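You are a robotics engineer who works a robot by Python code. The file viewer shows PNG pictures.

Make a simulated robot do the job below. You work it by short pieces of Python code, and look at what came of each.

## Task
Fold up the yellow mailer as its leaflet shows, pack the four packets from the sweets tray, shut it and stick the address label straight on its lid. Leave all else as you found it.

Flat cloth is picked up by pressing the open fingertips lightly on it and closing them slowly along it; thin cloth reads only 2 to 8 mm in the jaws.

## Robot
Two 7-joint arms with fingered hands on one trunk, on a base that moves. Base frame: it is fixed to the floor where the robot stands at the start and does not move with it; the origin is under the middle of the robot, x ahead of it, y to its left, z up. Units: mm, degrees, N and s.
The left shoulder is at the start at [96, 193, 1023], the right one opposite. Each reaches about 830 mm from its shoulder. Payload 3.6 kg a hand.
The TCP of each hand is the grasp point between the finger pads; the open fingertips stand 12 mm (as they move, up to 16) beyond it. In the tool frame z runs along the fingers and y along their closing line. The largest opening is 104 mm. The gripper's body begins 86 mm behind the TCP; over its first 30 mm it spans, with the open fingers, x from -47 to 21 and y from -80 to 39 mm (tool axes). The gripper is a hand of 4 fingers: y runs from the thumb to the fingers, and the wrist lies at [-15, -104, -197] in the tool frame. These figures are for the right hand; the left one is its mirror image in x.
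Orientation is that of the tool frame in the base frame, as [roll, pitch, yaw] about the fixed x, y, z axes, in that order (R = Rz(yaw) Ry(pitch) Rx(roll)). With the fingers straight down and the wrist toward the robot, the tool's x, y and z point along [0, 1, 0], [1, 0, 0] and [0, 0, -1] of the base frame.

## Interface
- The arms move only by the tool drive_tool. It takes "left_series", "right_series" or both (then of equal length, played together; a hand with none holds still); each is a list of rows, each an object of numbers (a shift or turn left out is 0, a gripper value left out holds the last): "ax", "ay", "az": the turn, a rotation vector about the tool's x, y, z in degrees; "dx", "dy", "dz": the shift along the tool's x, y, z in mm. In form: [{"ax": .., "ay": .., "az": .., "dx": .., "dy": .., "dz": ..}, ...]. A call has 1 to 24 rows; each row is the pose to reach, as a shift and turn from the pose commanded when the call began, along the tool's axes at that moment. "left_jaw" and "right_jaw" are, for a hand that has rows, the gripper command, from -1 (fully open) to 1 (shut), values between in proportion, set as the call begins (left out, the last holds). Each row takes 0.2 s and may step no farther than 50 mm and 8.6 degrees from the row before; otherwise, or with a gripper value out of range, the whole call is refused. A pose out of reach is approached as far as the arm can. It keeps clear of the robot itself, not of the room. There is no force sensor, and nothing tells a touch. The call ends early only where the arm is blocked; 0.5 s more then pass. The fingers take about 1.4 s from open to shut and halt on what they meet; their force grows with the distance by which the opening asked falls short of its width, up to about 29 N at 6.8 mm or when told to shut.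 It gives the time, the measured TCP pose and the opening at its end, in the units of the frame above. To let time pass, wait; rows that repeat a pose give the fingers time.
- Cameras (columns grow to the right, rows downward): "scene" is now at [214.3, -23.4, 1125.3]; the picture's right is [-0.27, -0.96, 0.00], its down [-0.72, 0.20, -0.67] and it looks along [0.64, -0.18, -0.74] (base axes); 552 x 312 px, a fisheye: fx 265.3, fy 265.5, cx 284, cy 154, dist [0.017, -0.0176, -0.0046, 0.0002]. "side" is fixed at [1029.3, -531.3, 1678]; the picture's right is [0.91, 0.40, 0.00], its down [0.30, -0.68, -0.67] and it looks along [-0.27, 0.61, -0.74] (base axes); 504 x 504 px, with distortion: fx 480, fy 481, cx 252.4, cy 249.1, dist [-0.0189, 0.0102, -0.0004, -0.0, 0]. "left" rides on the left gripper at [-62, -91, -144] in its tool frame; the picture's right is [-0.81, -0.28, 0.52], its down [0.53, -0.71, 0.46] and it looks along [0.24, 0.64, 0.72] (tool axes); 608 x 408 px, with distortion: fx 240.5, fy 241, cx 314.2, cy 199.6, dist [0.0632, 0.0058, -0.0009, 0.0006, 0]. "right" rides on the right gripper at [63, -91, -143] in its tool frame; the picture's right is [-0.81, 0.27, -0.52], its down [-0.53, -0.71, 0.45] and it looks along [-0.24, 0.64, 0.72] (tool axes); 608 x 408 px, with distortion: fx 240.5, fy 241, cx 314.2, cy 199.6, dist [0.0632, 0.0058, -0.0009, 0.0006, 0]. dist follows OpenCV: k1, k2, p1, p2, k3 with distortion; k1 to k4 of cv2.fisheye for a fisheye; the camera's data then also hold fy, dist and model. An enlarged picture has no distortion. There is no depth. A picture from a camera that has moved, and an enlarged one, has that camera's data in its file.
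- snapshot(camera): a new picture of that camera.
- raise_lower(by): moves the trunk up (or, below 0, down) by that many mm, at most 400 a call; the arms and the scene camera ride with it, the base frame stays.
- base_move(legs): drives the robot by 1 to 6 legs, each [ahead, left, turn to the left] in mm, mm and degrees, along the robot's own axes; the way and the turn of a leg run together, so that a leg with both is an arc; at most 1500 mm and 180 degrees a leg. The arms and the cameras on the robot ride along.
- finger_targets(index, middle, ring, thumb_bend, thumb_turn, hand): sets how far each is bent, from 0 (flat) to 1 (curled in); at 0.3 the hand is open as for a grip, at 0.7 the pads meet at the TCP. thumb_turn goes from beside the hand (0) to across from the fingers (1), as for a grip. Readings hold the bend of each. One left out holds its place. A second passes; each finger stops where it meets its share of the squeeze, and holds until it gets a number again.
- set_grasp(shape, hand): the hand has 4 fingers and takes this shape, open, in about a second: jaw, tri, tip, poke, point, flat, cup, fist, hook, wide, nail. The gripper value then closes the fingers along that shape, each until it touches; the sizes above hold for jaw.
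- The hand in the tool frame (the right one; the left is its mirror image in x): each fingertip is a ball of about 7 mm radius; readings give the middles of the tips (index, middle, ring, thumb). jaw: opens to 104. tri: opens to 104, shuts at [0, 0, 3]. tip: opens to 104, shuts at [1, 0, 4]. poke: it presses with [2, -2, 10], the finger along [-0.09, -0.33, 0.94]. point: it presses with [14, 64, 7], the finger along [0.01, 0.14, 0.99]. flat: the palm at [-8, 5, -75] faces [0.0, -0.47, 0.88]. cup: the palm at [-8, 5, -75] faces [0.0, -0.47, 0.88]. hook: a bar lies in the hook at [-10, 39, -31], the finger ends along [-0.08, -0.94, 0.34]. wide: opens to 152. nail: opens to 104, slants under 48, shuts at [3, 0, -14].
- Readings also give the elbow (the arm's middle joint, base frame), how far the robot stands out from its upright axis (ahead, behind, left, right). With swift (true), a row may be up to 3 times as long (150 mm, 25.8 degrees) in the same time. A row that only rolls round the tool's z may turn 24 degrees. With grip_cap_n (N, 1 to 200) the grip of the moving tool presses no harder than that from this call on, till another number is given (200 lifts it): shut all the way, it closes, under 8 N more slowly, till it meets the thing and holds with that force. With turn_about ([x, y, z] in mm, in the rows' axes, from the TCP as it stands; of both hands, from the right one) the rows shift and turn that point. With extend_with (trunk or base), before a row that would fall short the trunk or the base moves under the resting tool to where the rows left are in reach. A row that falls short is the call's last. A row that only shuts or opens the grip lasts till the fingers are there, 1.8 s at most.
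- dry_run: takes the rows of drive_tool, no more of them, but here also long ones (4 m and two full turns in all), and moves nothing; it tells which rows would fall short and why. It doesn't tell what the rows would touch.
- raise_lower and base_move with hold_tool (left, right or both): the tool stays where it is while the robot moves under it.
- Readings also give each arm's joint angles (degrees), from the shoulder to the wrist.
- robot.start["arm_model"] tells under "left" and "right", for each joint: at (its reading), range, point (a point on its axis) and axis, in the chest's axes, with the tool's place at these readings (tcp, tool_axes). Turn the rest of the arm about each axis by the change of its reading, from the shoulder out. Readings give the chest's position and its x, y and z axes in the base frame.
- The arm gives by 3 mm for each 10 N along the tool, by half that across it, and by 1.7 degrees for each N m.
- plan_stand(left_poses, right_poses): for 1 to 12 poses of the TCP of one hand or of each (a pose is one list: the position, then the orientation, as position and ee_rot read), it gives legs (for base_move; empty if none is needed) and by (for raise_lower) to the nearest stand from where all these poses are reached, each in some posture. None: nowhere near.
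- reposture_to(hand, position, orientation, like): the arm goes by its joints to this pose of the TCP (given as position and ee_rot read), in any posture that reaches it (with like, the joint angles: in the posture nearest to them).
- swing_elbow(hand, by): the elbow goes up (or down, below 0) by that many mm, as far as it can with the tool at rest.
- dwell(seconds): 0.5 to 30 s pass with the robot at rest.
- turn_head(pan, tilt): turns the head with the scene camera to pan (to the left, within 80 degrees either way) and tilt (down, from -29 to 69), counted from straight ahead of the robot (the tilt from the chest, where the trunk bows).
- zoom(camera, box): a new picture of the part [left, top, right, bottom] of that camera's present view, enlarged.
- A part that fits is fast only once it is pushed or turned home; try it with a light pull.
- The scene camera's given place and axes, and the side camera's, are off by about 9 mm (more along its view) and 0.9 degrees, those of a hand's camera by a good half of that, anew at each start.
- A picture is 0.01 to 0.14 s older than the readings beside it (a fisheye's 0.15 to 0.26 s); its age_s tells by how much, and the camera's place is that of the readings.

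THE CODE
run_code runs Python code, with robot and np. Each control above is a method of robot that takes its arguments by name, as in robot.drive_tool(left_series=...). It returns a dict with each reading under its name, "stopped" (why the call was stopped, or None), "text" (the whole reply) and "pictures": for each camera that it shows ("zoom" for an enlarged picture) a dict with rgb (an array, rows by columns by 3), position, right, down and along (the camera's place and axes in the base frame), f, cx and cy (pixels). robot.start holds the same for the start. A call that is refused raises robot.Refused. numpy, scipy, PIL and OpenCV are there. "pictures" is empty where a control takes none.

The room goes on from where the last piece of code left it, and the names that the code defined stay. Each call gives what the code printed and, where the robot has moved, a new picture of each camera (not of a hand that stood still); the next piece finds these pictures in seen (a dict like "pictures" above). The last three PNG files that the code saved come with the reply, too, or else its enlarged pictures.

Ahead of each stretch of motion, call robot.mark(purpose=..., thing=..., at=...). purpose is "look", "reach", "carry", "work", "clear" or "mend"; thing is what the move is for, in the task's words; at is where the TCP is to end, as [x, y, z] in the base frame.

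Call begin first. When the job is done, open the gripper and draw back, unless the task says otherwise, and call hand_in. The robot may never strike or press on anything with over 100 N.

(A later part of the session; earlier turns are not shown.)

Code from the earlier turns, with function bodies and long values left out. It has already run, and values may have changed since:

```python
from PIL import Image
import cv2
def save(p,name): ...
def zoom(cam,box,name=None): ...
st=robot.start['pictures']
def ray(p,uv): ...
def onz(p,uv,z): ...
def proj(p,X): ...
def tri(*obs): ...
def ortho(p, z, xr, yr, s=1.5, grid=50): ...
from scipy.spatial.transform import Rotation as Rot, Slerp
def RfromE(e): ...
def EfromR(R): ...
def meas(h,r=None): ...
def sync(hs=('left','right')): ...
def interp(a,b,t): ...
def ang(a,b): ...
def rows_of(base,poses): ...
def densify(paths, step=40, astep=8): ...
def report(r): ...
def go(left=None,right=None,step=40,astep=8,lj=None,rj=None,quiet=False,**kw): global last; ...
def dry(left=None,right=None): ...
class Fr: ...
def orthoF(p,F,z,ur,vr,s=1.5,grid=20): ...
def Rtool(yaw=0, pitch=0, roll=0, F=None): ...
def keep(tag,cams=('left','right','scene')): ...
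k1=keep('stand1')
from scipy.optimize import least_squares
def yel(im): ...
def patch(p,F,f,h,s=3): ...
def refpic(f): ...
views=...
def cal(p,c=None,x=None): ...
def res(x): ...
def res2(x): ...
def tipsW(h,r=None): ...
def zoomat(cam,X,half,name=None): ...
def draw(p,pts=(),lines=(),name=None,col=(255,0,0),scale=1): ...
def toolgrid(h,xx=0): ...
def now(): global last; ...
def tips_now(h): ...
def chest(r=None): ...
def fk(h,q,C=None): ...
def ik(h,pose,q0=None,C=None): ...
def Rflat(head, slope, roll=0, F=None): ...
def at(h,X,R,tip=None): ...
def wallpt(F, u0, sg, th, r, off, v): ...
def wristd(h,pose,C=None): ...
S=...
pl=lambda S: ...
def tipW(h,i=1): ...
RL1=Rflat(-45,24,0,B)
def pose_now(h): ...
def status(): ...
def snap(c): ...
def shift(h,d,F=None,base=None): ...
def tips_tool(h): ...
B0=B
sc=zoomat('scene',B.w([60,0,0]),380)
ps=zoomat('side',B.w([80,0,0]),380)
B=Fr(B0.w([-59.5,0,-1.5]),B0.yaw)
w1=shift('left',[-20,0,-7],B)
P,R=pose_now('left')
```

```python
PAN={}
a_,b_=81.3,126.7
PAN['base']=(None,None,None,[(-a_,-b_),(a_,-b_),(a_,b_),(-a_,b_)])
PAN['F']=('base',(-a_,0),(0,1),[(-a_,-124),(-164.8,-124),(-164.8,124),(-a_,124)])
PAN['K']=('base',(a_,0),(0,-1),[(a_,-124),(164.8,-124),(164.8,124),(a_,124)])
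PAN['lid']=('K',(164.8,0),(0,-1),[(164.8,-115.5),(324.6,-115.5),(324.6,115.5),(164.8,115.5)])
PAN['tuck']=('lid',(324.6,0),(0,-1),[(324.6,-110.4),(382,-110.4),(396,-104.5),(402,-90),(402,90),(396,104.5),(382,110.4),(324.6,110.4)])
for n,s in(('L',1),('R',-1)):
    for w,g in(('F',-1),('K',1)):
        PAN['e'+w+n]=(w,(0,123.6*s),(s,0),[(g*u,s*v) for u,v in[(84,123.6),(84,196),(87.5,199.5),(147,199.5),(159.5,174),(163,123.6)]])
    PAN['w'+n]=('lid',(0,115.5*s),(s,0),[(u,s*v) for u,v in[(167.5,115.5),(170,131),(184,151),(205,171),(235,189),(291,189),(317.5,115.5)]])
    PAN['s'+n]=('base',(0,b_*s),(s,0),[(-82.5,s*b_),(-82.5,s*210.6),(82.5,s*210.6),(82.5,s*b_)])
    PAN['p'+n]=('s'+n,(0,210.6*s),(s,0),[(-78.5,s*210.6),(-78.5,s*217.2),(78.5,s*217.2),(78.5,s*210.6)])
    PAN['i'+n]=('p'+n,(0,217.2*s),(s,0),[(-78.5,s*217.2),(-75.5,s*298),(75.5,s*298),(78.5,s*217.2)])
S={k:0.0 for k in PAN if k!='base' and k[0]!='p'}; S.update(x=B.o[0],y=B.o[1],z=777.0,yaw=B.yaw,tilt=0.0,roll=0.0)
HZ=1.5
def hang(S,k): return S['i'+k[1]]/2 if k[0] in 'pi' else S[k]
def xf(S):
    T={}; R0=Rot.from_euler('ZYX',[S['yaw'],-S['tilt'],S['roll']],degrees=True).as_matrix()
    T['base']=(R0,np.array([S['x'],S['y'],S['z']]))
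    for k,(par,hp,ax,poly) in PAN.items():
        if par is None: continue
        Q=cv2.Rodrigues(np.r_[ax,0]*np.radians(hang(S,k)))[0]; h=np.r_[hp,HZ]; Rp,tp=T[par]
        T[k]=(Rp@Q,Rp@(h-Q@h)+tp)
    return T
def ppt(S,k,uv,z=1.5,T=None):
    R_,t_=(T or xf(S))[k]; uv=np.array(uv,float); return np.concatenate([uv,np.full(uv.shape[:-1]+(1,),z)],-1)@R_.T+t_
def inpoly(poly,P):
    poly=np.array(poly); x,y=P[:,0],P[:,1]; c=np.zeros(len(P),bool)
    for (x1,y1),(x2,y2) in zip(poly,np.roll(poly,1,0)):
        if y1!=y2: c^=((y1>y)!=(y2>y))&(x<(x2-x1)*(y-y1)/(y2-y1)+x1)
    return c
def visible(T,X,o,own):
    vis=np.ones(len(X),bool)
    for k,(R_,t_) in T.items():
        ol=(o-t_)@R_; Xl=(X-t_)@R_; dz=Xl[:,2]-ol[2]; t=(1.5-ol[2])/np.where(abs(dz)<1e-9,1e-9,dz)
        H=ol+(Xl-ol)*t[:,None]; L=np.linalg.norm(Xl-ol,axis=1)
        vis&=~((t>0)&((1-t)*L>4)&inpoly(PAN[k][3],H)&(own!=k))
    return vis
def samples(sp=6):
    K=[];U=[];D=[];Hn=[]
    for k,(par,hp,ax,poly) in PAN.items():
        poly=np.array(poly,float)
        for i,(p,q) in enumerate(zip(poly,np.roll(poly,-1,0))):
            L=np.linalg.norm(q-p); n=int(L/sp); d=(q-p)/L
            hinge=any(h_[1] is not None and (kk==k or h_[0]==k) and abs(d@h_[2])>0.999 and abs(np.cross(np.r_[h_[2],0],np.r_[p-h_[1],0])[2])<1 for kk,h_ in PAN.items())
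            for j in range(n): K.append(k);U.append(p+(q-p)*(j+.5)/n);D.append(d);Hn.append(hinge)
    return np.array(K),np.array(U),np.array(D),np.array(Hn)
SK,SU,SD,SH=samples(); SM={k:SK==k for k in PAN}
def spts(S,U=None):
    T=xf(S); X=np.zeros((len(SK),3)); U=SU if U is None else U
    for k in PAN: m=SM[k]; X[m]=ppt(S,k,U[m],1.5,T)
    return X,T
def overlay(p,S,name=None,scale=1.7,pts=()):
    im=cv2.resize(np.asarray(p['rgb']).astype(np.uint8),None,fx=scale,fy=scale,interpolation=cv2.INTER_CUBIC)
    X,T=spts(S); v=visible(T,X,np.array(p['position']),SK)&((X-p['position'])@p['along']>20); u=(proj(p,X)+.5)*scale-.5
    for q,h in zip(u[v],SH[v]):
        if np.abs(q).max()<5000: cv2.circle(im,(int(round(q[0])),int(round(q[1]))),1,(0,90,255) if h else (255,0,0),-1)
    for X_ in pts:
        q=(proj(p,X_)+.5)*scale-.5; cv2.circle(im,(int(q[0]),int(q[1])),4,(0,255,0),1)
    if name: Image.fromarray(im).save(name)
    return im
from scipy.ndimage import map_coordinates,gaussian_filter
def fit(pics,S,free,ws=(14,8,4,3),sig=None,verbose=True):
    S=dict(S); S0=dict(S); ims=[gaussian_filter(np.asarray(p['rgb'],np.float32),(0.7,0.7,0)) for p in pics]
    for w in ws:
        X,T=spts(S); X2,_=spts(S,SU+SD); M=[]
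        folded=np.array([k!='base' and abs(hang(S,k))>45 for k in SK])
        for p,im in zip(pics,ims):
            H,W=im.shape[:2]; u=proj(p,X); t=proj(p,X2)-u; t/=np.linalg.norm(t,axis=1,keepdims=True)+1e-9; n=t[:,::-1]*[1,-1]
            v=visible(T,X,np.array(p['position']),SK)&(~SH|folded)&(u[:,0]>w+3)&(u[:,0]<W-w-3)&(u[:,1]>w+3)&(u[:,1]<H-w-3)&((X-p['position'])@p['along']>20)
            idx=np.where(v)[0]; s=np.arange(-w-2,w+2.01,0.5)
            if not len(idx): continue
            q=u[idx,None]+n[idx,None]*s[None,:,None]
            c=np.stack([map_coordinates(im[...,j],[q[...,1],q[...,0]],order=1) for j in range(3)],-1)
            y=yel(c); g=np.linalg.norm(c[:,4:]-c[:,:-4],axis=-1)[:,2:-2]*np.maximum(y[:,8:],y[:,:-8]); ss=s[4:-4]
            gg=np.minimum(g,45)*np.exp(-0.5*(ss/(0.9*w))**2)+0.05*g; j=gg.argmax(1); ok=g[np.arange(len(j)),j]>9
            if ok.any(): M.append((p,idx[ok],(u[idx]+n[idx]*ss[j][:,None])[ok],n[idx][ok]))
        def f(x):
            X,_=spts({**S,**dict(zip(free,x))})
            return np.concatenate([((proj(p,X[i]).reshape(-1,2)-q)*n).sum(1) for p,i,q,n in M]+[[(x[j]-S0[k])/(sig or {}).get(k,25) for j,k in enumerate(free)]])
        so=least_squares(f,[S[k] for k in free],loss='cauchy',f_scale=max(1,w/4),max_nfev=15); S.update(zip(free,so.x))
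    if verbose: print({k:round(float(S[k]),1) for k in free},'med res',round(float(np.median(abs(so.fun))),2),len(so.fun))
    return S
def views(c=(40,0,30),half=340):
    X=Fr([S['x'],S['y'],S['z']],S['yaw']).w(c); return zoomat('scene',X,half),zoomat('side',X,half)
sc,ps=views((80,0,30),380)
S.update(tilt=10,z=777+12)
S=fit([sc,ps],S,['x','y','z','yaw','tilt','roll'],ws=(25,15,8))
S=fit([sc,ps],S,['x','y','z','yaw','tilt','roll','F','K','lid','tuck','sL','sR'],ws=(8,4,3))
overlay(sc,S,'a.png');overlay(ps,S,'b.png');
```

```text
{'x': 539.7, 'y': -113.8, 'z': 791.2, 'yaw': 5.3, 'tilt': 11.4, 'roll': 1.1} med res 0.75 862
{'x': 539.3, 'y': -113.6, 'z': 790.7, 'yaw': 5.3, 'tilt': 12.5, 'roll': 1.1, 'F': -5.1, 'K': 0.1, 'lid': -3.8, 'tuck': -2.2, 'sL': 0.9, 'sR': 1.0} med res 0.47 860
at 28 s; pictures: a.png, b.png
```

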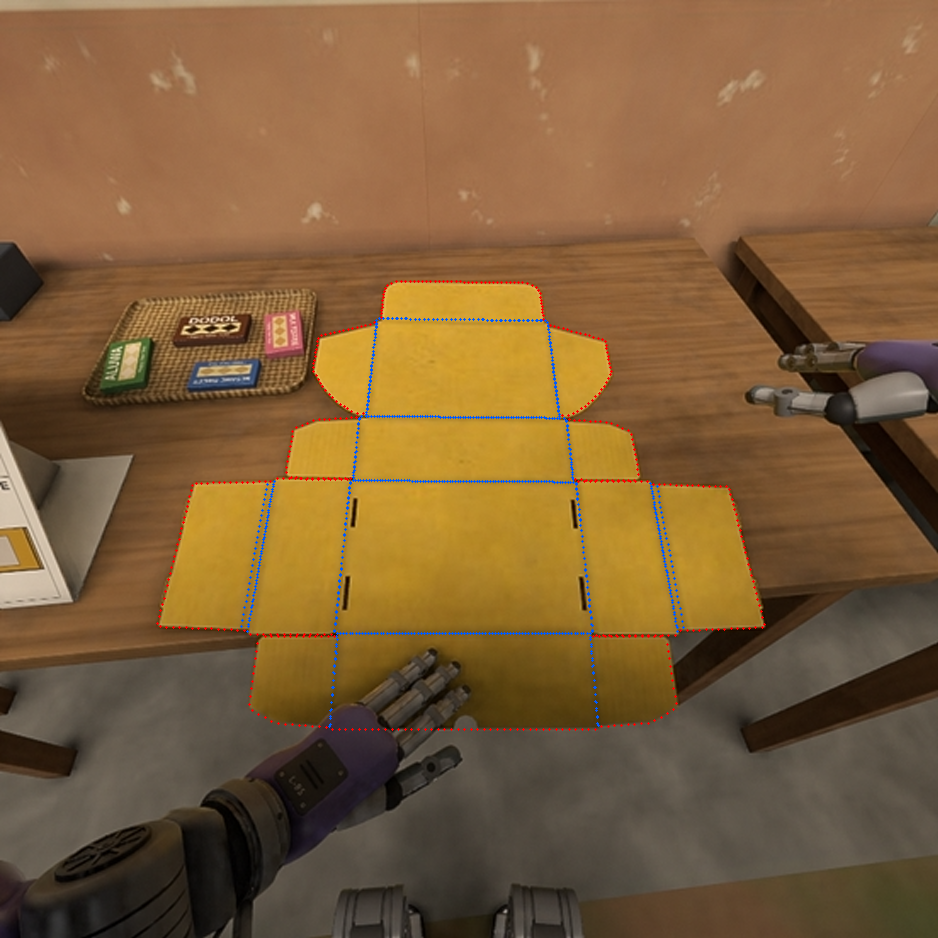

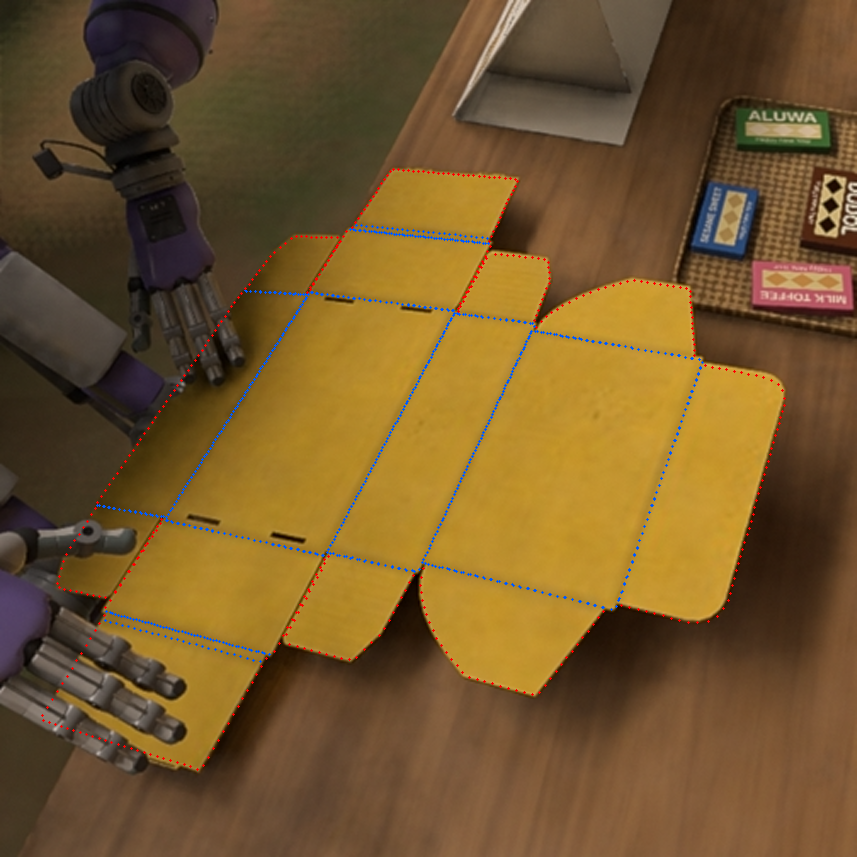

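```python
P,R=pose_now('right'); print(tips_tool('right'))
za=zoomat('scene',P+R@[20,20,-70],130); zb=zoomat('side',P+R@[20,20,-70],110); zc=snap('right')
draw(za,tips_tool('right')@R.T+P,(),'a.png',scale=1.5);draw(zb,tips_tool('right')@R.T+P,(),'b.png',scale=1.5);draw(zc,tips_tool('right')@R.T+P,(),'c.png',scale=1.5);
```

```text
[[ 12.   91.7 -21.7]
 [ -9.3 104.8 -20.6]
 [-31.6  95.7 -24.5]
 [ 74.4  24.3 -47. ]]
at 28 s; pictures: scene, side, a.png, b.png, c.png
```

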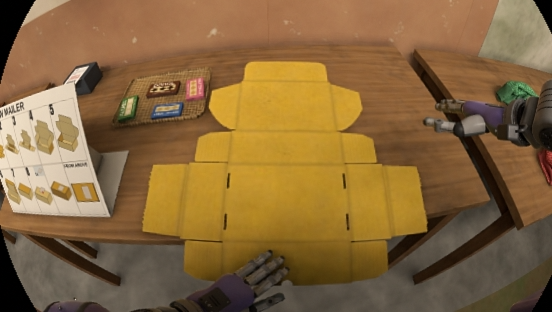

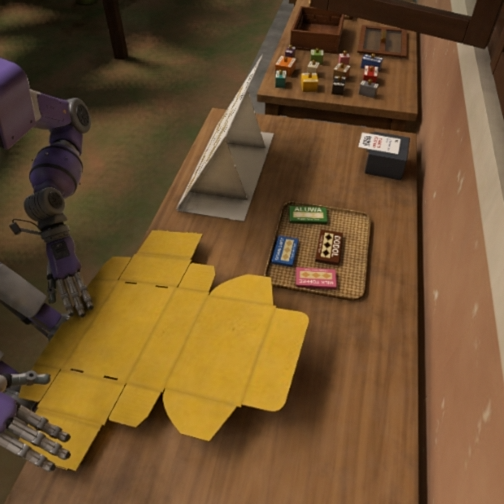

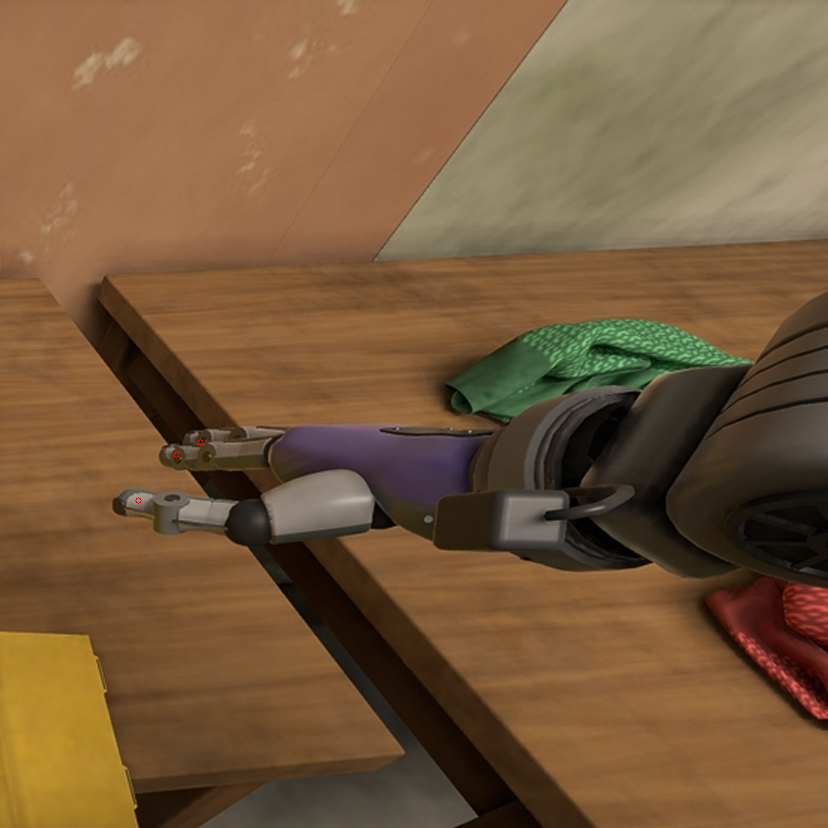

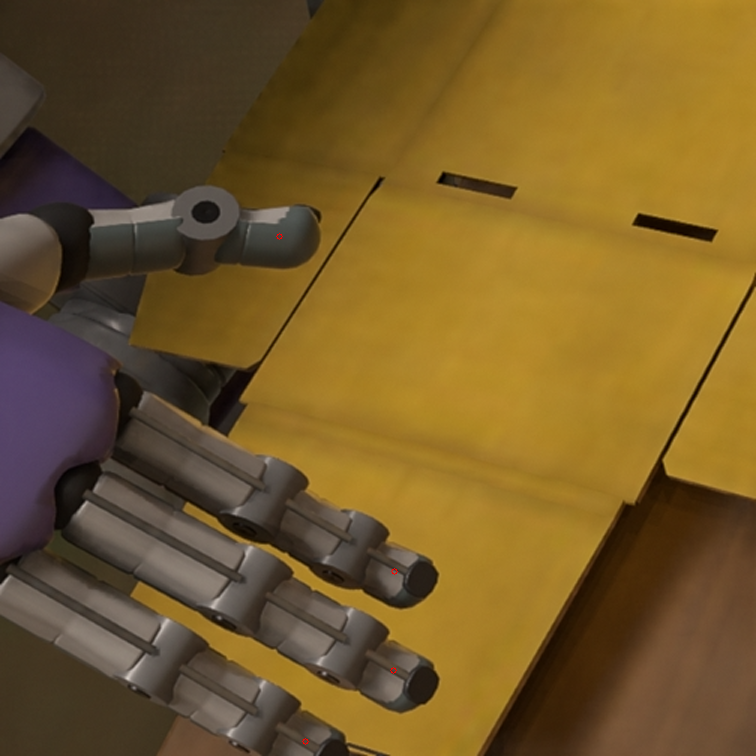

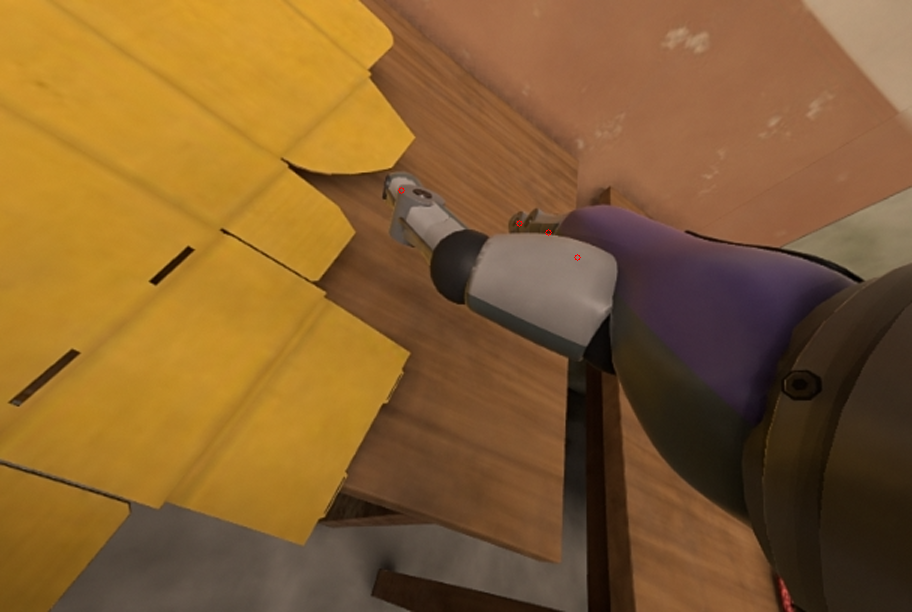

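```python
for nm,ob in(('thumb MCP',((za,(247,522)),(zb,(62,245)),(zc,(460,266)))),('thumb IP',((za,(168,512)),(zb,(205,228)),(zc,(413,212)))),('thumb tip',((za,(128,503)),(zb,(288,236)),(zc,(399,187)))),('CMC',((za,(385,518)),(zc,(608,345)))),('idx MCP',((za,(275,452)),(zb,(118,400)))),('idx PIP',((za,(207,454)),(zb,(268,495)))),('idx tip',((za,(170,455)),(zb,(405,575))))):
    X,e=tri(*[(p,np.array(u)/1.5) for p,u in ob]); print(nm,R.T@(X-P),e)
```

```text
thumb MCP [ 46.4 -14.  -69.6] [0.5, 0.7, 1.1]
thumb IP [ 67.    9.  -54.4] [1.0, 0.8, 1.4]
thumb tip [ 76.3  25.8 -44.7] [1.5, 0.8, 1.3]
CMC [ 11.4 -34.8 -94.9] [1.0, 1.0]
idx MCP [ 14.8  29.9 -75.6] [0.3, 0.3]
idx PIP [ 15.1  63.7 -44.7] [2.4, 2.4]
idx tip [ 12.9  94.  -19. ] [0.3, 0.3]
at 28 s; pictures: none, as the robot has not moved
```

```python
def hand_spheres(h,tips):
    m=np.array([1,1,1.]) if h=='right' else np.array([-1,1,1.]); tips=np.array(tips,float)*m; out=[]
    def seg(n,a,b,r0,r1,k):
        for t in np.linspace(0,1,k): out.append((n,np.array(a,float)*(1-t)+np.array(b,float)*t,r0*(1-t)+r1*t))
    for n,mc,tp in zip(('index','middle','ring'),((8,30,-71),(-11,33,-69),(-29,29,-71)),tips[:3]):
        mc=np.array(mc,float); d=tp-mc; L=np.linalg.norm(d); nb=np.array([0,d[2],-d[1]])/L; L0={'index':81,'middle':88,'ring':82}[n]
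        bul=np.sqrt(max(L0**2-L**2,0))*0.4; pip=mc+d*0.52+nb*bul; dip=mc+d*0.83+nb*bul*0.55
        seg(n,mc,pip,9.5,9.5,5); seg(n,pip,dip,9.5,8.5,3); out.append((n+'_tip',tp,7.5))
        seg('palm',mc+[0,-6,-5],(mc[0]*0.6-6,-45,-120),13,18,7)
    c=np.array([11,-35,-95.]); d=tips[3]-c; mcp=c+d*0.47; ip=c+d*0.8
    if tips[3][0]>60: mcp,ip=np.array([46,-14,-70.]),np.array([66,8,-55.])
    seg('thumb',c,mcp,14,12,5); seg('thumb',mcp,ip,9,10,4); out.append(('thumb_tip',tips[3],8.5))
    seg('flange',(-15,-50,-125),(-15,-70,-152),30,34,3); seg('wrist',(-35,-104,-197),(5,-104,-197),42,42,3)
    seg('cam',(63,-95,-148),(63,-108,-165),19,19,2)
    return np.array([o[0] for o in out]),np.array([o[1] for o in out])*m,np.array([o[2] for o in out])
def polydist(poly,P):
    poly=np.array(poly,float); d=np.full(len(P),1e9)
    for p,q in zip(poly,np.roll(poly,1,0)):
        t=np.clip((P[:,:2]-p)@(q-p)/((q-p)@(q-p)),0,1); d=np.minimum(d,np.linalg.norm(P[:,:2]-p-t[:,None]*(q-p),axis=1))
    d[inpoly(poly,P)]=0
    return np.hypot(d,P[:,2]-1.5)-1.5
ZT=777.0
def tabledist(X):
    l=B0.l(X); e=(-128.5-0.087*l[:,1])-l[:,0]; dz=X[:,2]-ZT
    return np.where(e>0,np.hypot(e,np.maximum(np.maximum(dz,-dz-32),0)),dz)
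def clear(h,pose,S,tips,skip=(),n=4):
    N,C,r=hand_spheres(h,tips); X=C@pose[1].T+pose[0]; T=xf(S); res=[]
    for k in list(PAN)+['table']:
        if k in skip: continue
        d=(tabledist(X) if k=='table' else polydist(PAN[k][3],(X-T[k][1])@T[k][0]))-r; j=d.argmin(); res.append((round(float(d[j]),1),k,str(N[j])))
    return sorted(res)[:n]
def contact_angle(h,pose,S,tips,k,kids,lo=-5,hi=170):
    N,C,r=hand_spheres(h,tips); X=C@pose[1].T+pose[0]
    for th in np.arange(hi,lo,-1.0):
        T=xf({**S,k:th})
        for kk in kids:
            d=polydist(PAN[kk][3],(X-T[kk][1])@T[kk][0])-r
            if d.min()<0: return th,kk,str(N[d.argmin()])
    return None
TR=np.array([[11.5,91.7,-21],[-10,105.5,-19.5],[-31.5,96,-24],[75,25,-46]]); TL=np.array([[-11,96.4,-24.8],[10.5,106,-18.7],[32,97.3,-24],[-41.6,56.2,-46.8]])
S.update(sL=0,sR=0)
B=Fr([S['x']-1.5,S['y'],ZT],S['yaw']); Sf={**S,'x':B.o[0],'z':ZT,'tilt':0,'roll':0,'F':0,'lid':0,'tuck':0}
def thumb_at(X,head,slope,roll=0): return at('right',B.w(X),Rflat(head,slope,roll,B),TR[3])
for head,slope,roll in((60,8,0),(65,6,0),(65,8,-5)):
  print(head,slope,roll)
  for X in([100,-250,18],[120,-200,18],[135,-150,18],[140,-112,18]):
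    p_=thumb_at(X,head,slope,roll); print(X,clear('right',p_,S,TR),round(wristd('right',p_)[1]))
```

```text
60 8 0
[100, -250, 18] [(9.3, 'table', 'thumb'), (10.9, 'iR', 'thumb'), (30.3, 'pR', 'thumb_tip'), (34.3, 'sR', 'thumb_tip')] 581
[120, -200, 18] [(9.1, 'eKR', 'thumb_tip'), (9.3, 'table', 'thumb'), (14.9, 'wR', 'middle'), (26.8, 'sR', 'thumb')] 576
[135, -150, 18] [(2.1, 'wR', 'index'), (4.0, 'eKR', 'thumb'), (9.3, 'table', 'thumb'), (16.4, 'iR', 'cam')] 572
[140, -112, 18] [(-7.1, 'wR', 'palm'), (-3.5, 'eKR', 'thumb'), (7.0, 'lid', 'index'), (9.3, 'table', 'thumb')] 566
65 6 0
[100, -250, 18] [(8.6, 'table', 'thumb'), (12.8, 'iR', 'thumb'), (30.3, 'pR', 'thumb_tip'), (30.4, 'wR', 'middle_tip')] 598
[120, -200, 18] [(8.6, 'table', 'thumb'), (9.1, 'eKR', 'thumb_tip'), (10.8, 'wR', 'middle'), (28.7, 'sR', 'thumb')] 593
[135, -150, 18] [(1.6, 'wR', 'index'), (6.5, 'eKR', 'thumb'), (8.6, 'table', 'thumb'), (11.0, 'iR', 'cam')] 589
[140, -112, 18] [(-7.3, 'wR', 'palm'), (2.1, 'eKR', 'thumb'), (4.8, 'lid', 'index'), (8.6, 'table', 'thumb')] 584
65 8 -5
[100, -250, 18] [(9.5, 'table', 'thumb_tip'), (12.5, 'iR', 'thumb'), (26.4, 'wR', 'middle_tip'), (30.3, 'pR', 'thumb_tip')] 586
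[120, -200, 18] [(5.1, 'wR', 'middle'), (9.1, 'eKR', 'thumb_tip'), (9.5, 'table', 'thumb_tip'), (28.5, 'sR', 'thumb')] 582
[135, -150, 18] [(-3.6, 'wR', 'index'), (2.5, 'eKR', 'thumb'), (9.5, 'table', 'thumb_tip'), (13.3, 'lid', 'index')] 578
[140, -112, 18] [(-14.6, 'wR', 'palm'), (-3.8, 'eKR', 'thumb'), (-0.1, 'lid', 'index'), (9.5, 'table', 'thumb_tip')] 573
at 28 s; pictures: none, as the robot has not moved
```

```python
print('2nd table far corner',tri((cal(k1['right'],'right'),(403,110)),(sc,(740/1.7,238/1.7)),(za,(104/1.5,277/1.5))))
print('green cloth',tri((za,(570/1.5,325/1.5)),(cal(st['scene'],'scene'),(470,22))), onz(za,(730/1.5,600/1.5),810))
St={**S,'tilt':16,'z':S['z']+4,'roll':1.4}
ins=[thumb_at([110,-300,60],52,12),thumb_at([105,-258,19],55,8),thumb_at([120,-200,19],57,8),thumb_at([134,-128,19],60,8)]
q=None
for p_ in ins:
    q,e=ik('right',p_,q); print(clear('right',p_,St,TR),wristd('right',p_),np.round(q),round(e,1))
def wallB(th,r,off,v,sg=1):
    t=np.radians(th); return [sg*(81.3+r*np.cos(t)+off*np.sin(t)),v,1.5+r*np.sin(t)-off*np.cos(t)]
fold=[]
for th,hd,sl,v in((35,64,8,-112),(50,72,10,-108),(65,80,12,-105),(80,86,14,-105),(90,88,15,-105),(105,88,15,-105),(115,88,15,-105),(130,88,15,-105)):
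    p_=thumb_at(wallB(th,62,10,v),hd,sl); fold.append(p_); q,e=ik('right',p_,q)
    print(th,clear('right',p_,{**Sf,'K':th},TR),round(wristd('right',p_)[1]),np.round(q),round(e,1))
H2=at('left',B.w([30,-35,10]),Rflat(-40,26,0,B))
for th in(115,130): print(clear('left',H2,{**Sf,'K':th,'lid':4},TL,n=6),wristd('left',H2))
dry(right=ins+fold);
```

```text
2nd table far corner (array([1276.7, -587.6,  767.6]), [11.3, 5.5, 6.1])
green cloth (array([ 680.9, -619.3, 1004. ]), [50.7, 50.7]) [ 718.8 -925.   810. ]
[(33.8, 'iR', 'thumb_tip'), (51.5, 'table', 'thumb_tip'), (81.9, 'pR', 'thumb_tip'), (86.4, 'sR', 'thumb_tip')] (array([ 657.8, -596.1,  934.8]), np.float64(567.2581550964583)) [ 61.  39.  -7.  51.  93. -73. -82.] 0.1
[(10.3, 'table', 'thumb'), (16.9, 'iR', 'thumb'), (41.6, 'pR', 'thumb_tip'), (45.6, 'sR', 'thumb_tip')] (array([ 655.9, -561. ,  881.5]), np.float64(574.3728364384644)) [ 60.  33.  -6.  47.  94. -71. -90.] 0.0
[(10.3, 'table', 'thumb'), (18.1, 'eKR', 'thumb_tip'), (28.8, 'sR', 'thumb'), (30.2, 'iR', 'thumb')] (array([ 672.4, -502.1,  881.5]), np.float64(567.034944296599)) [ 60.  29. -10.  51.  91. -67. -85.] 0.0
[(7.9, 'eKR', 'thumb'), (9.8, 'iR', 'cam'), (10.1, 'wR', 'palm'), (10.3, 'table', 'thumb')] (array([ 690.2, -429. ,  881.5]), np.float64(564.6827084722739)) [ 63.  22. -14.  52.  87. -64. -82.] 0.0
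35 [(-5.7, 'eKR', 'thumb'), (-1.4, 'wR', 'palm'), (-0.0, 'K', 'thumb_tip'), (13.7, 'lid', 'thumb_tip')] 571 [ 67.  20. -16.  49.  87. -66. -83.] 0.0
50 [(-0.7, 'eKR', 'thumb'), (0.0, 'K', 'thumb_tip'), (11.6, 'wR', 'palm'), (13.6, 'lid', 'thumb')] 577 [ 72.  20. -19.  45.  86. -73. -86.] 0.0
65 [(-0.0, 'K', 'thumb_tip'), (2.4, 'eKR', 'thumb'), (12.4, 'lid', 'thumb'), (13.5, 'wR', 'thumb')] 582 [ 76.  19. -22.  42.  86. -79. -89.] 0.0
80 [(0.0, 'K', 'thumb_tip'), (5.5, 'eKR', 'thumb'), (13.7, 'lid', 'thumb_tip'), (15.3, 'wR', 'thumb')] 579 [ 76.  19. -24.  44.  85. -83. -89.] 0.0
90 [(-0.0, 'K', 'thumb_tip'), (6.8, 'eKR', 'thumb'), (13.7, 'lid', 'thumb_tip'), (16.9, 'wR', 'thumb')] 572 [ 75.  20. -24.  48.  85. -85. -87.] 0.0
105 [(0.0, 'K', 'thumb_tip'), (7.5, 'eKR', 'thumb'), (13.7, 'lid', 'thumb_tip'), (18.2, 'wR', 'thumb_tip')] 557 [ 71.  22. -24.  56.  85. -85. -83.] 0.0
115 [(-0.0, 'K', 'thumb_tip'), (7.6, 'eKR', 'thumb'), (13.7, 'lid', 'thumb_tip'), (18.2, 'wR', 'thumb_tip')] 548 [ 68.  23. -23.  61.  85. -84. -82.] 0.0
130 [(0.0, 'K', 'thumb_tip'), (7.2, 'eKR', 'thumb'), (13.7, 'lid', 'thumb_tip'), (18.2, 'wR', 'thumb_tip')] 537 [ 65.  24. -23.  65.  85. -84. -80.] 0.0
[(-0.5, 'base', 'middle_tip'), (2.5, 'table', 'middle_tip'), (25.9, 'K', 'ring_tip'), (35.8, 'F', 'thumb'), (46.3, 'lid', 'ring'), (67.2, 'wL', 'wrist')] (array([386.3, -12.6, 942.4]), np.float64(312.27793844938907))
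[(-0.5, 'base', 'middle_tip'), (2.5, 'table', 'middle_tip'), (3.7, 'tuck', 'wrist'), (6.2, 'lid', 'wrist'), (9.4, 'wL', 'wrist'), (16.8, 'K', 'ring_tip')] (array([386.3, -12.6, 942.4]), np.float64(312.27793844938907))
every row is in reach
right fingertips at the last pose, as now bent (base frame): [[654.0, -137.0, 829.0], [675.0, -123.0, 832.0], [697.0, -131.0, 833.0], [596.0, -213.0, 834.0]]
at 28 s; pictures: scene, side
```

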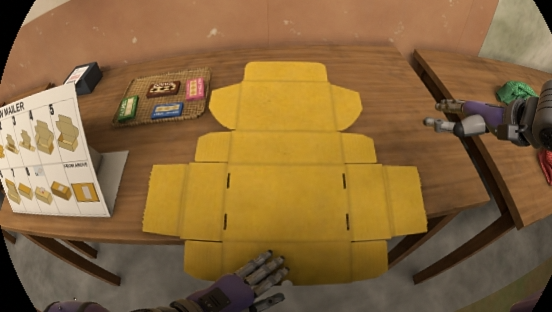

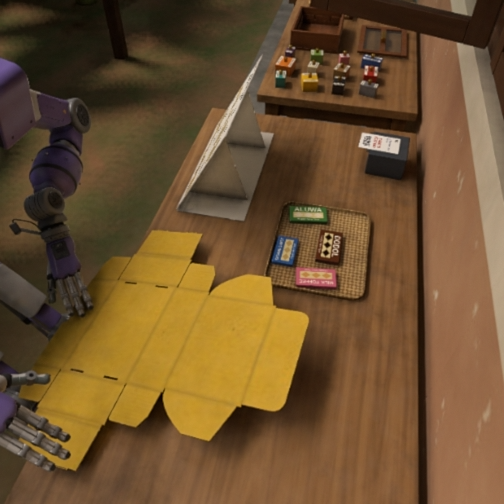

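```python
ins=[thumb_at([110,-300,65],52,12),thumb_at([108,-255,22],55,8,3),thumb_at([122,-195,26],58,7,7),thumb_at([136,-110,35],66,6,12)]
for p_ in ins: print(clear('right',p_,St,TR),clear('right',p_,S,TR,n=1),round(wristd('right',p_)[1]))
wl=shift('left',[0,0,-3],B)
robot.mark(purpose="reach", thing="yellow mailer back wall", at=list(ins[-1][0]))
go(left=[wl,wl],right=ins[:2],step=[40,25])
sc,ps=views((80,0,30),380)
S=fit([sc,ps],St,['x','y','z','yaw','tilt','roll','F','lid','tuck'],ws=(14,8,4,3))
status()
for p_ in ins[1:]: print(clear('right',p_,S,TR))
```

```text
[(37.0, 'iR', 'thumb_tip'), (56.5, 'table', 'thumb_tip'), (83.4, 'pR', 'thumb_tip'), (87.8, 'sR', 'thumb_tip')] [(41.8, 'iR', 'thumb_tip')] 565
[(12.8, 'table', 'thumb'), (18.5, 'iR', 'thumb'), (40.1, 'pR', 'thumb_tip'), (43.6, 'sR', 'thumb_tip')] [(12.8, 'table', 'thumb')] 579
[(12.0, 'eKR', 'thumb_tip'), (15.5, 'table', 'ring_tip'), (27.8, 'sR', 'thumb'), (29.2, 'wR', 'index')] [(1.8, 'eKR', 'thumb_tip')] 579
[(4.2, 'wR', 'palm'), (6.5, 'eKR', 'thumb'), (9.3, 'K', 'thumb_tip'), (16.4, 'table', 'ring_tip')] [(-8.8, 'wR', 'palm')] 593
t=30.1 stopped=None
 left: [338.3 -56.3 736.9] rot [171.3  -0.2  50.3] err [-1.3 -0.6  2.2] 0.7deg w=0.1 q=[ 17.  58. -60. 141. -13. -45.  40.] elbow [127. 298. 974.]
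 right: [ 727.9 -395.8  742.9] rot [155.8  -3.  150. ] err [-1.6  1.4 -0.1] 0.2deg w=81.4 q=[ 63.  37. -21.  44. 108. -67. -90.] elbow [ 387. -498.  969.]
 TEXT: ["left joints allow a turn about the tool's z of: [280.0, -40.0]", "right joints allow a turn about the tool's z of: [40.0, -10.0]"]
{'x': 539.4, 'y': -114.5, 'z': 794.6, 'yaw': 5.2, 'tilt': 13.8, 'roll': 1.4, 'F': -5.9, 'lid': -3.8, 'tuck': 1.3} med res 0.06 895
left pos [338.  -55.7 736.4] err [-1.5 -0.   1.6] rot err [-0.3 -0.6  0.1] tip err [-1.8  0.4  2.9]
right pos [ 728.4 -397.1  743.7] err [-1.1  0.   0.7] rot err [ 0.4  0.1 -0. ] tip err [-1.1 -0.4  1.1]
[(12.8, 'table', 'thumb'), (17.5, 'iR', 'thumb'), (38.4, 'pR', 'thumb_tip'), (41.7, 'sR', 'thumb_tip')]
[(7.4, 'eKR', 'thumb_tip'), (15.5, 'table', 'ring_tip'), (21.5, 'wR', 'index'), (26.6, 'sR', 'thumb')]
[(-3.3, 'wR', 'palm'), (0.6, 'eKR', 'thumb'), (4.1, 'K', 'thumb_tip'), (9.6, 'lid', 'index')]
at 30 s; pictures: scene, right, left, side, 126_zoom.png, 128_zoom.png
```

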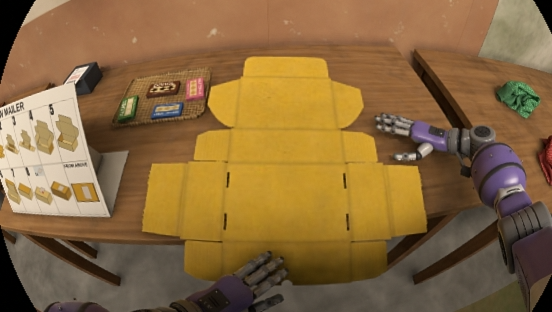

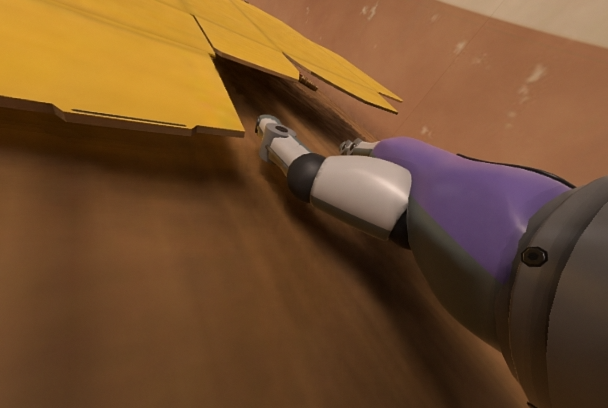

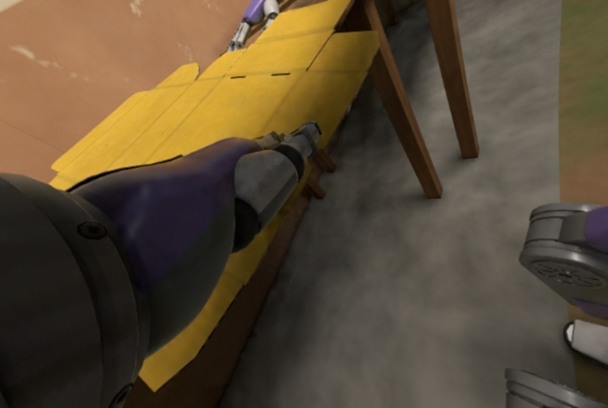

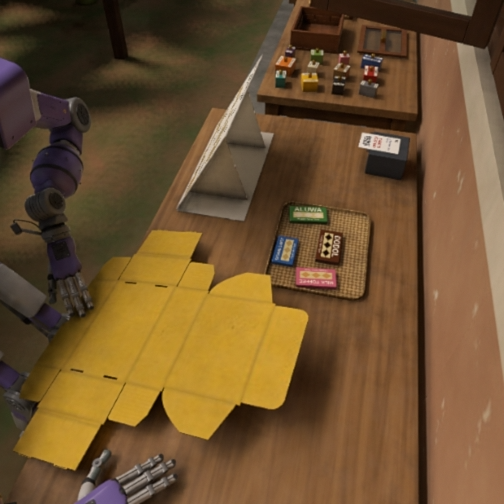

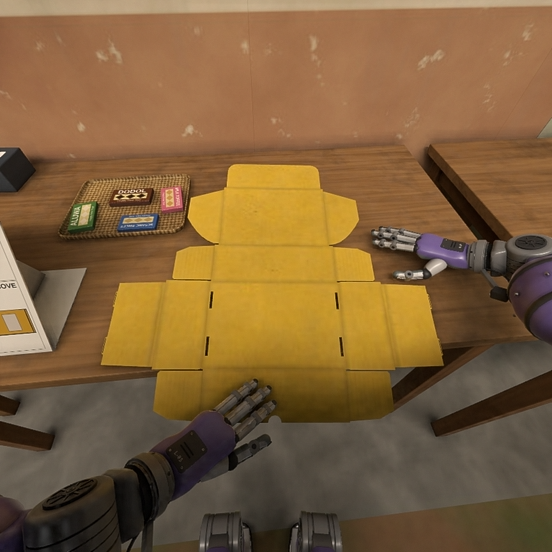

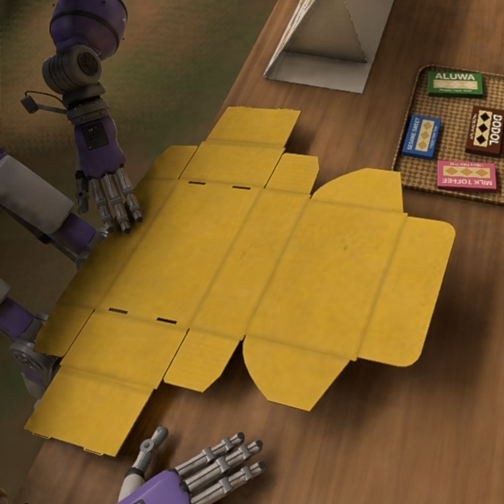

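```python
ins2=[thumb_at([122,-195,23],57,7,6),thumb_at([136,-112,29],63,6,10)]
for p_ in ins2: print(clear('right',p_,S,TR,n=6),round(wristd('right',p_)[1]))
dry(right=ins2)
go(right=ins2,step=22)
status()
```

```text
[(10.3, 'eKR', 'thumb_tip'), (13.0, 'table', 'thumb'), (23.7, 'wR', 'index'), (27.0, 'sR', 'thumb'), (28.9, 'iR', 'cam'), (30.2, 'pR', 'thumb')] 576
[(1.7, 'wR', 'palm'), (3.0, 'eKR', 'thumb'), (9.8, 'K', 'thumb_tip'), (13.6, 'lid', 'index'), (14.0, 'iR', 'cam'), (14.2, 'table', 'ring_tip')] 585
every row is in reach
right fingertips at the last pose, as now bent (base frame): [[768.0, -169.0, 804.0], [794.0, -166.0, 804.0], [810.0, -184.0, 800.0], [683.0, -212.0, 807.0]]
t=32.2 stopped=None
 left: [338.4 -56.2 736.7] rot [171.3  -0.2  50.3] err [-1.2 -0.5  2. ] 0.7deg w=0.1 q=[ 18.  58. -60. 141. -13. -46.  40.] elbow [129. 298. 976.]
 right: [ 741.7 -236.7  743. ] rot [153.9 -10.1 157.3] err [-0.8  3.   1.5] 0.2deg w=81.9 q=[ 70.  24. -30.  41. 104. -64. -82.] elbow [ 432. -426.  963.]
 TEXT: ["right joints allow a turn about the tool's z of: [40.0, -10.0]"]
left pos [338.  -55.6 736.3] err [-1.5  0.2  1.5] rot err [-0.2 -0.6  0.1] tip err [-1.8  0.5  2.6]
right pos [ 741.7 -236.7  743.6] err [-0.8  3.   2. ] rot err [0.2 0.2 0. ] tip err [-0.6  2.8  2.1]
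at 32 s; pictures: scene, right, side
```

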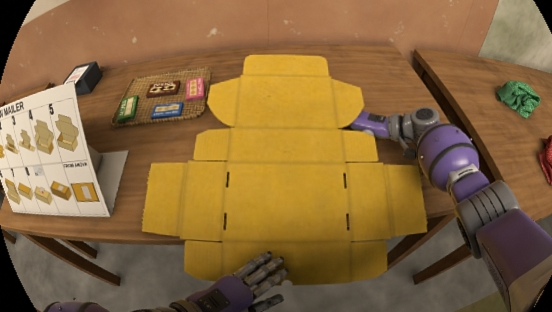

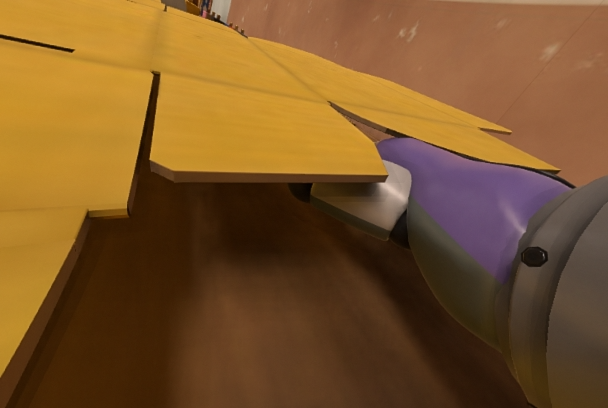

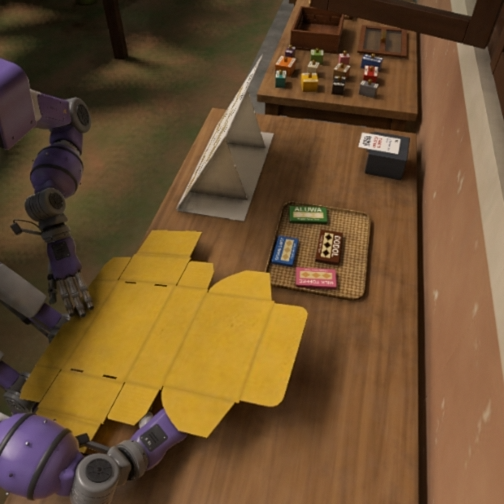

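```python
B=Fr([S['x']-1.0,S['y'],ZT],S['yaw']); Sf.update(x=B.o[0],y=B.o[1],yaw=B.yaw)
RH2=Rflat(-38,21,0,B)
Lw=[at('left',B.w([-105,5,22]),RL1),at('left',B.w([22,-35,55]),RH2),at('left',B.w([26,-35,32]),RH2),at('left',B.w([30,-35,-1]),RH2)]
r0=thumb_at([136,-112,35],63,6,10)
r3=thumb_at(wallB(48,62,10,-110),68,8,8)
Rw=[r0,r0,r0,r3]
print(clear('right',r3,{**Sf,'K':48},TR),wristd('right',r3))
print(clear('left',at('left',B.w([30,-35,10]),RH2),{**Sf,'K':130,'lid':4},TL,n=6))
for p_ in Lw[:3]: print(clear('left',p_,S,TL))
dry(left=Lw,right=Rw)
robot.mark(purpose="work", thing="yellow mailer back wall", at=list(Lw[-1][0]))
go(left=Lw,right=Rw,step=[25,40,15,7]); status()
P,R=pose_now('left'); print(B.l(tips_tool('left')@R.T+P)); P,R=pose_now('right'); print(B.l(tips_tool('right')@R.T+P))
sc,ps=views((60,0,60),380)
S=fit([sc,ps],{**Sf,'K':45},['x','y','z','yaw','tilt','roll','K','lid','tuck'],ws=(25,14,8,4,3))
overlay(sc,S,'a.png');overlay(ps,S,'b.png');
```

```text
[(-0.9, 'eKR', 'thumb'), (-0.0, 'K', 'thumb_tip'), (13.7, 'lid', 'thumb_tip'), (16.4, 'wR', 'thumb')] (array([ 719.2, -413.6,  890.4]), np.float64(583.6530428699467))
[(-0.5, 'base', 'middle_tip'), (2.5, 'table', 'middle_tip'), (18.2, 'K', 'ring_tip'), (28.2, 'tuck', 'wrist'), (28.8, 'lid', 'wrist'), (29.0, 'F', 'thumb')]
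[(20.9, 'F', 'middle_tip'), (22.4, 'base', 'ring_tip'), (34.8, 'table', 'ring_tip'), (78.6, 'eFL', 'ring')]
[(21.7, 'base', 'middle_tip'), (46.9, 'K', 'ring_tip'), (47.5, 'table', 'middle_tip'), (68.6, 'F', 'thumb_tip')]
[(-1.6, 'base', 'middle_tip'), (24.5, 'table', 'middle_tip'), (39.0, 'K', 'ring_tip'), (48.1, 'F', 'thumb')]
left hand would fall short: row 1, 2 (row 1: joint 4 at its end (1 is at the shoulder); short by 16.0 mm and 0.0 degrees; another posture of the arm reaches the last pose; with extend_with the robot looks for a place from which the rows are in reach)
left fingertips at the last pose, as now bent (base frame): [[550.0, -160.0, 781.0], [571.0, -146.0, 778.0], [575.0, -124.0, 781.0], [497.0, -161.0, 796.0]]
right fingertips at the last pose, as now bent (base frame): [[759.0, -161.0, 816.0], [784.0, -156.0, 816.0], [801.0, -172.0, 813.0], [677.0, -212.0, 819.0]]
t=33.0 stopped=None
 left: [343.  -60.2 752.2] rot [172.    0.   50.6] err [-138.3   40.8   14.8] 7.3deg w=0.1 q=[ 19.  57. -60. 144. -10. -50.  38.] elbow [134. 301. 968.]
 right: [ 742.4 -238.   748.7] rot [154.1 -10.1 157.2] err [ 1.7 -1.3 -7.2] 6.0deg w=81.9 q=[ 70.  24. -30.  42. 104. -64. -80.] elbow [ 431. -426.  961.]
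 TEXT: ['left hand out of reach, approached as far as the arm can: row 2 (row 2: joint 4 at its end (1 is at the shoulder); short by 15.0 mm and 0.0 degrees)', "left joints allow a turn about the tool's z of: [290.0, 0.0]", "right joints allow a turn about the tool's z of: [40.0, -10.0]"]
left pos [342.8 -57.8 750.3] err [-138.5   43.2   12.9] rot err [ 1.8  2.3 -6.4] tip err [-142.8   32.2    7.8]
right pos [ 742.8 -238.6  750. ] err [ 2.2 -1.8 -5.9] rot err [ 2.7  1.6 -5.2] tip err [10.6 -9.1 -3.7]
[[-265.    60.6   28.1]
 [-241.4   67.1   23.5]
 [-229.8   88.1   26.8]
 [-314.3   75.4   47.3]]
[[ 233.3  -84.4   29.3]
 [ 258.3  -87.    28.6]
 [ 270.8 -106.4   23.4]
 [ 141.  -111.4   32.8]]
{'x': 538.4, 'y': -114.0, 'z': 800.6, 'yaw': 5.3, 'tilt': 14.0, 'roll': -0.9, 'K': -4.7, 'lid': 1.2, 'tuck': 73.8} med res 0.4 844
at 33 s; pictures: scene, right, left, side, a.png, b.png
```

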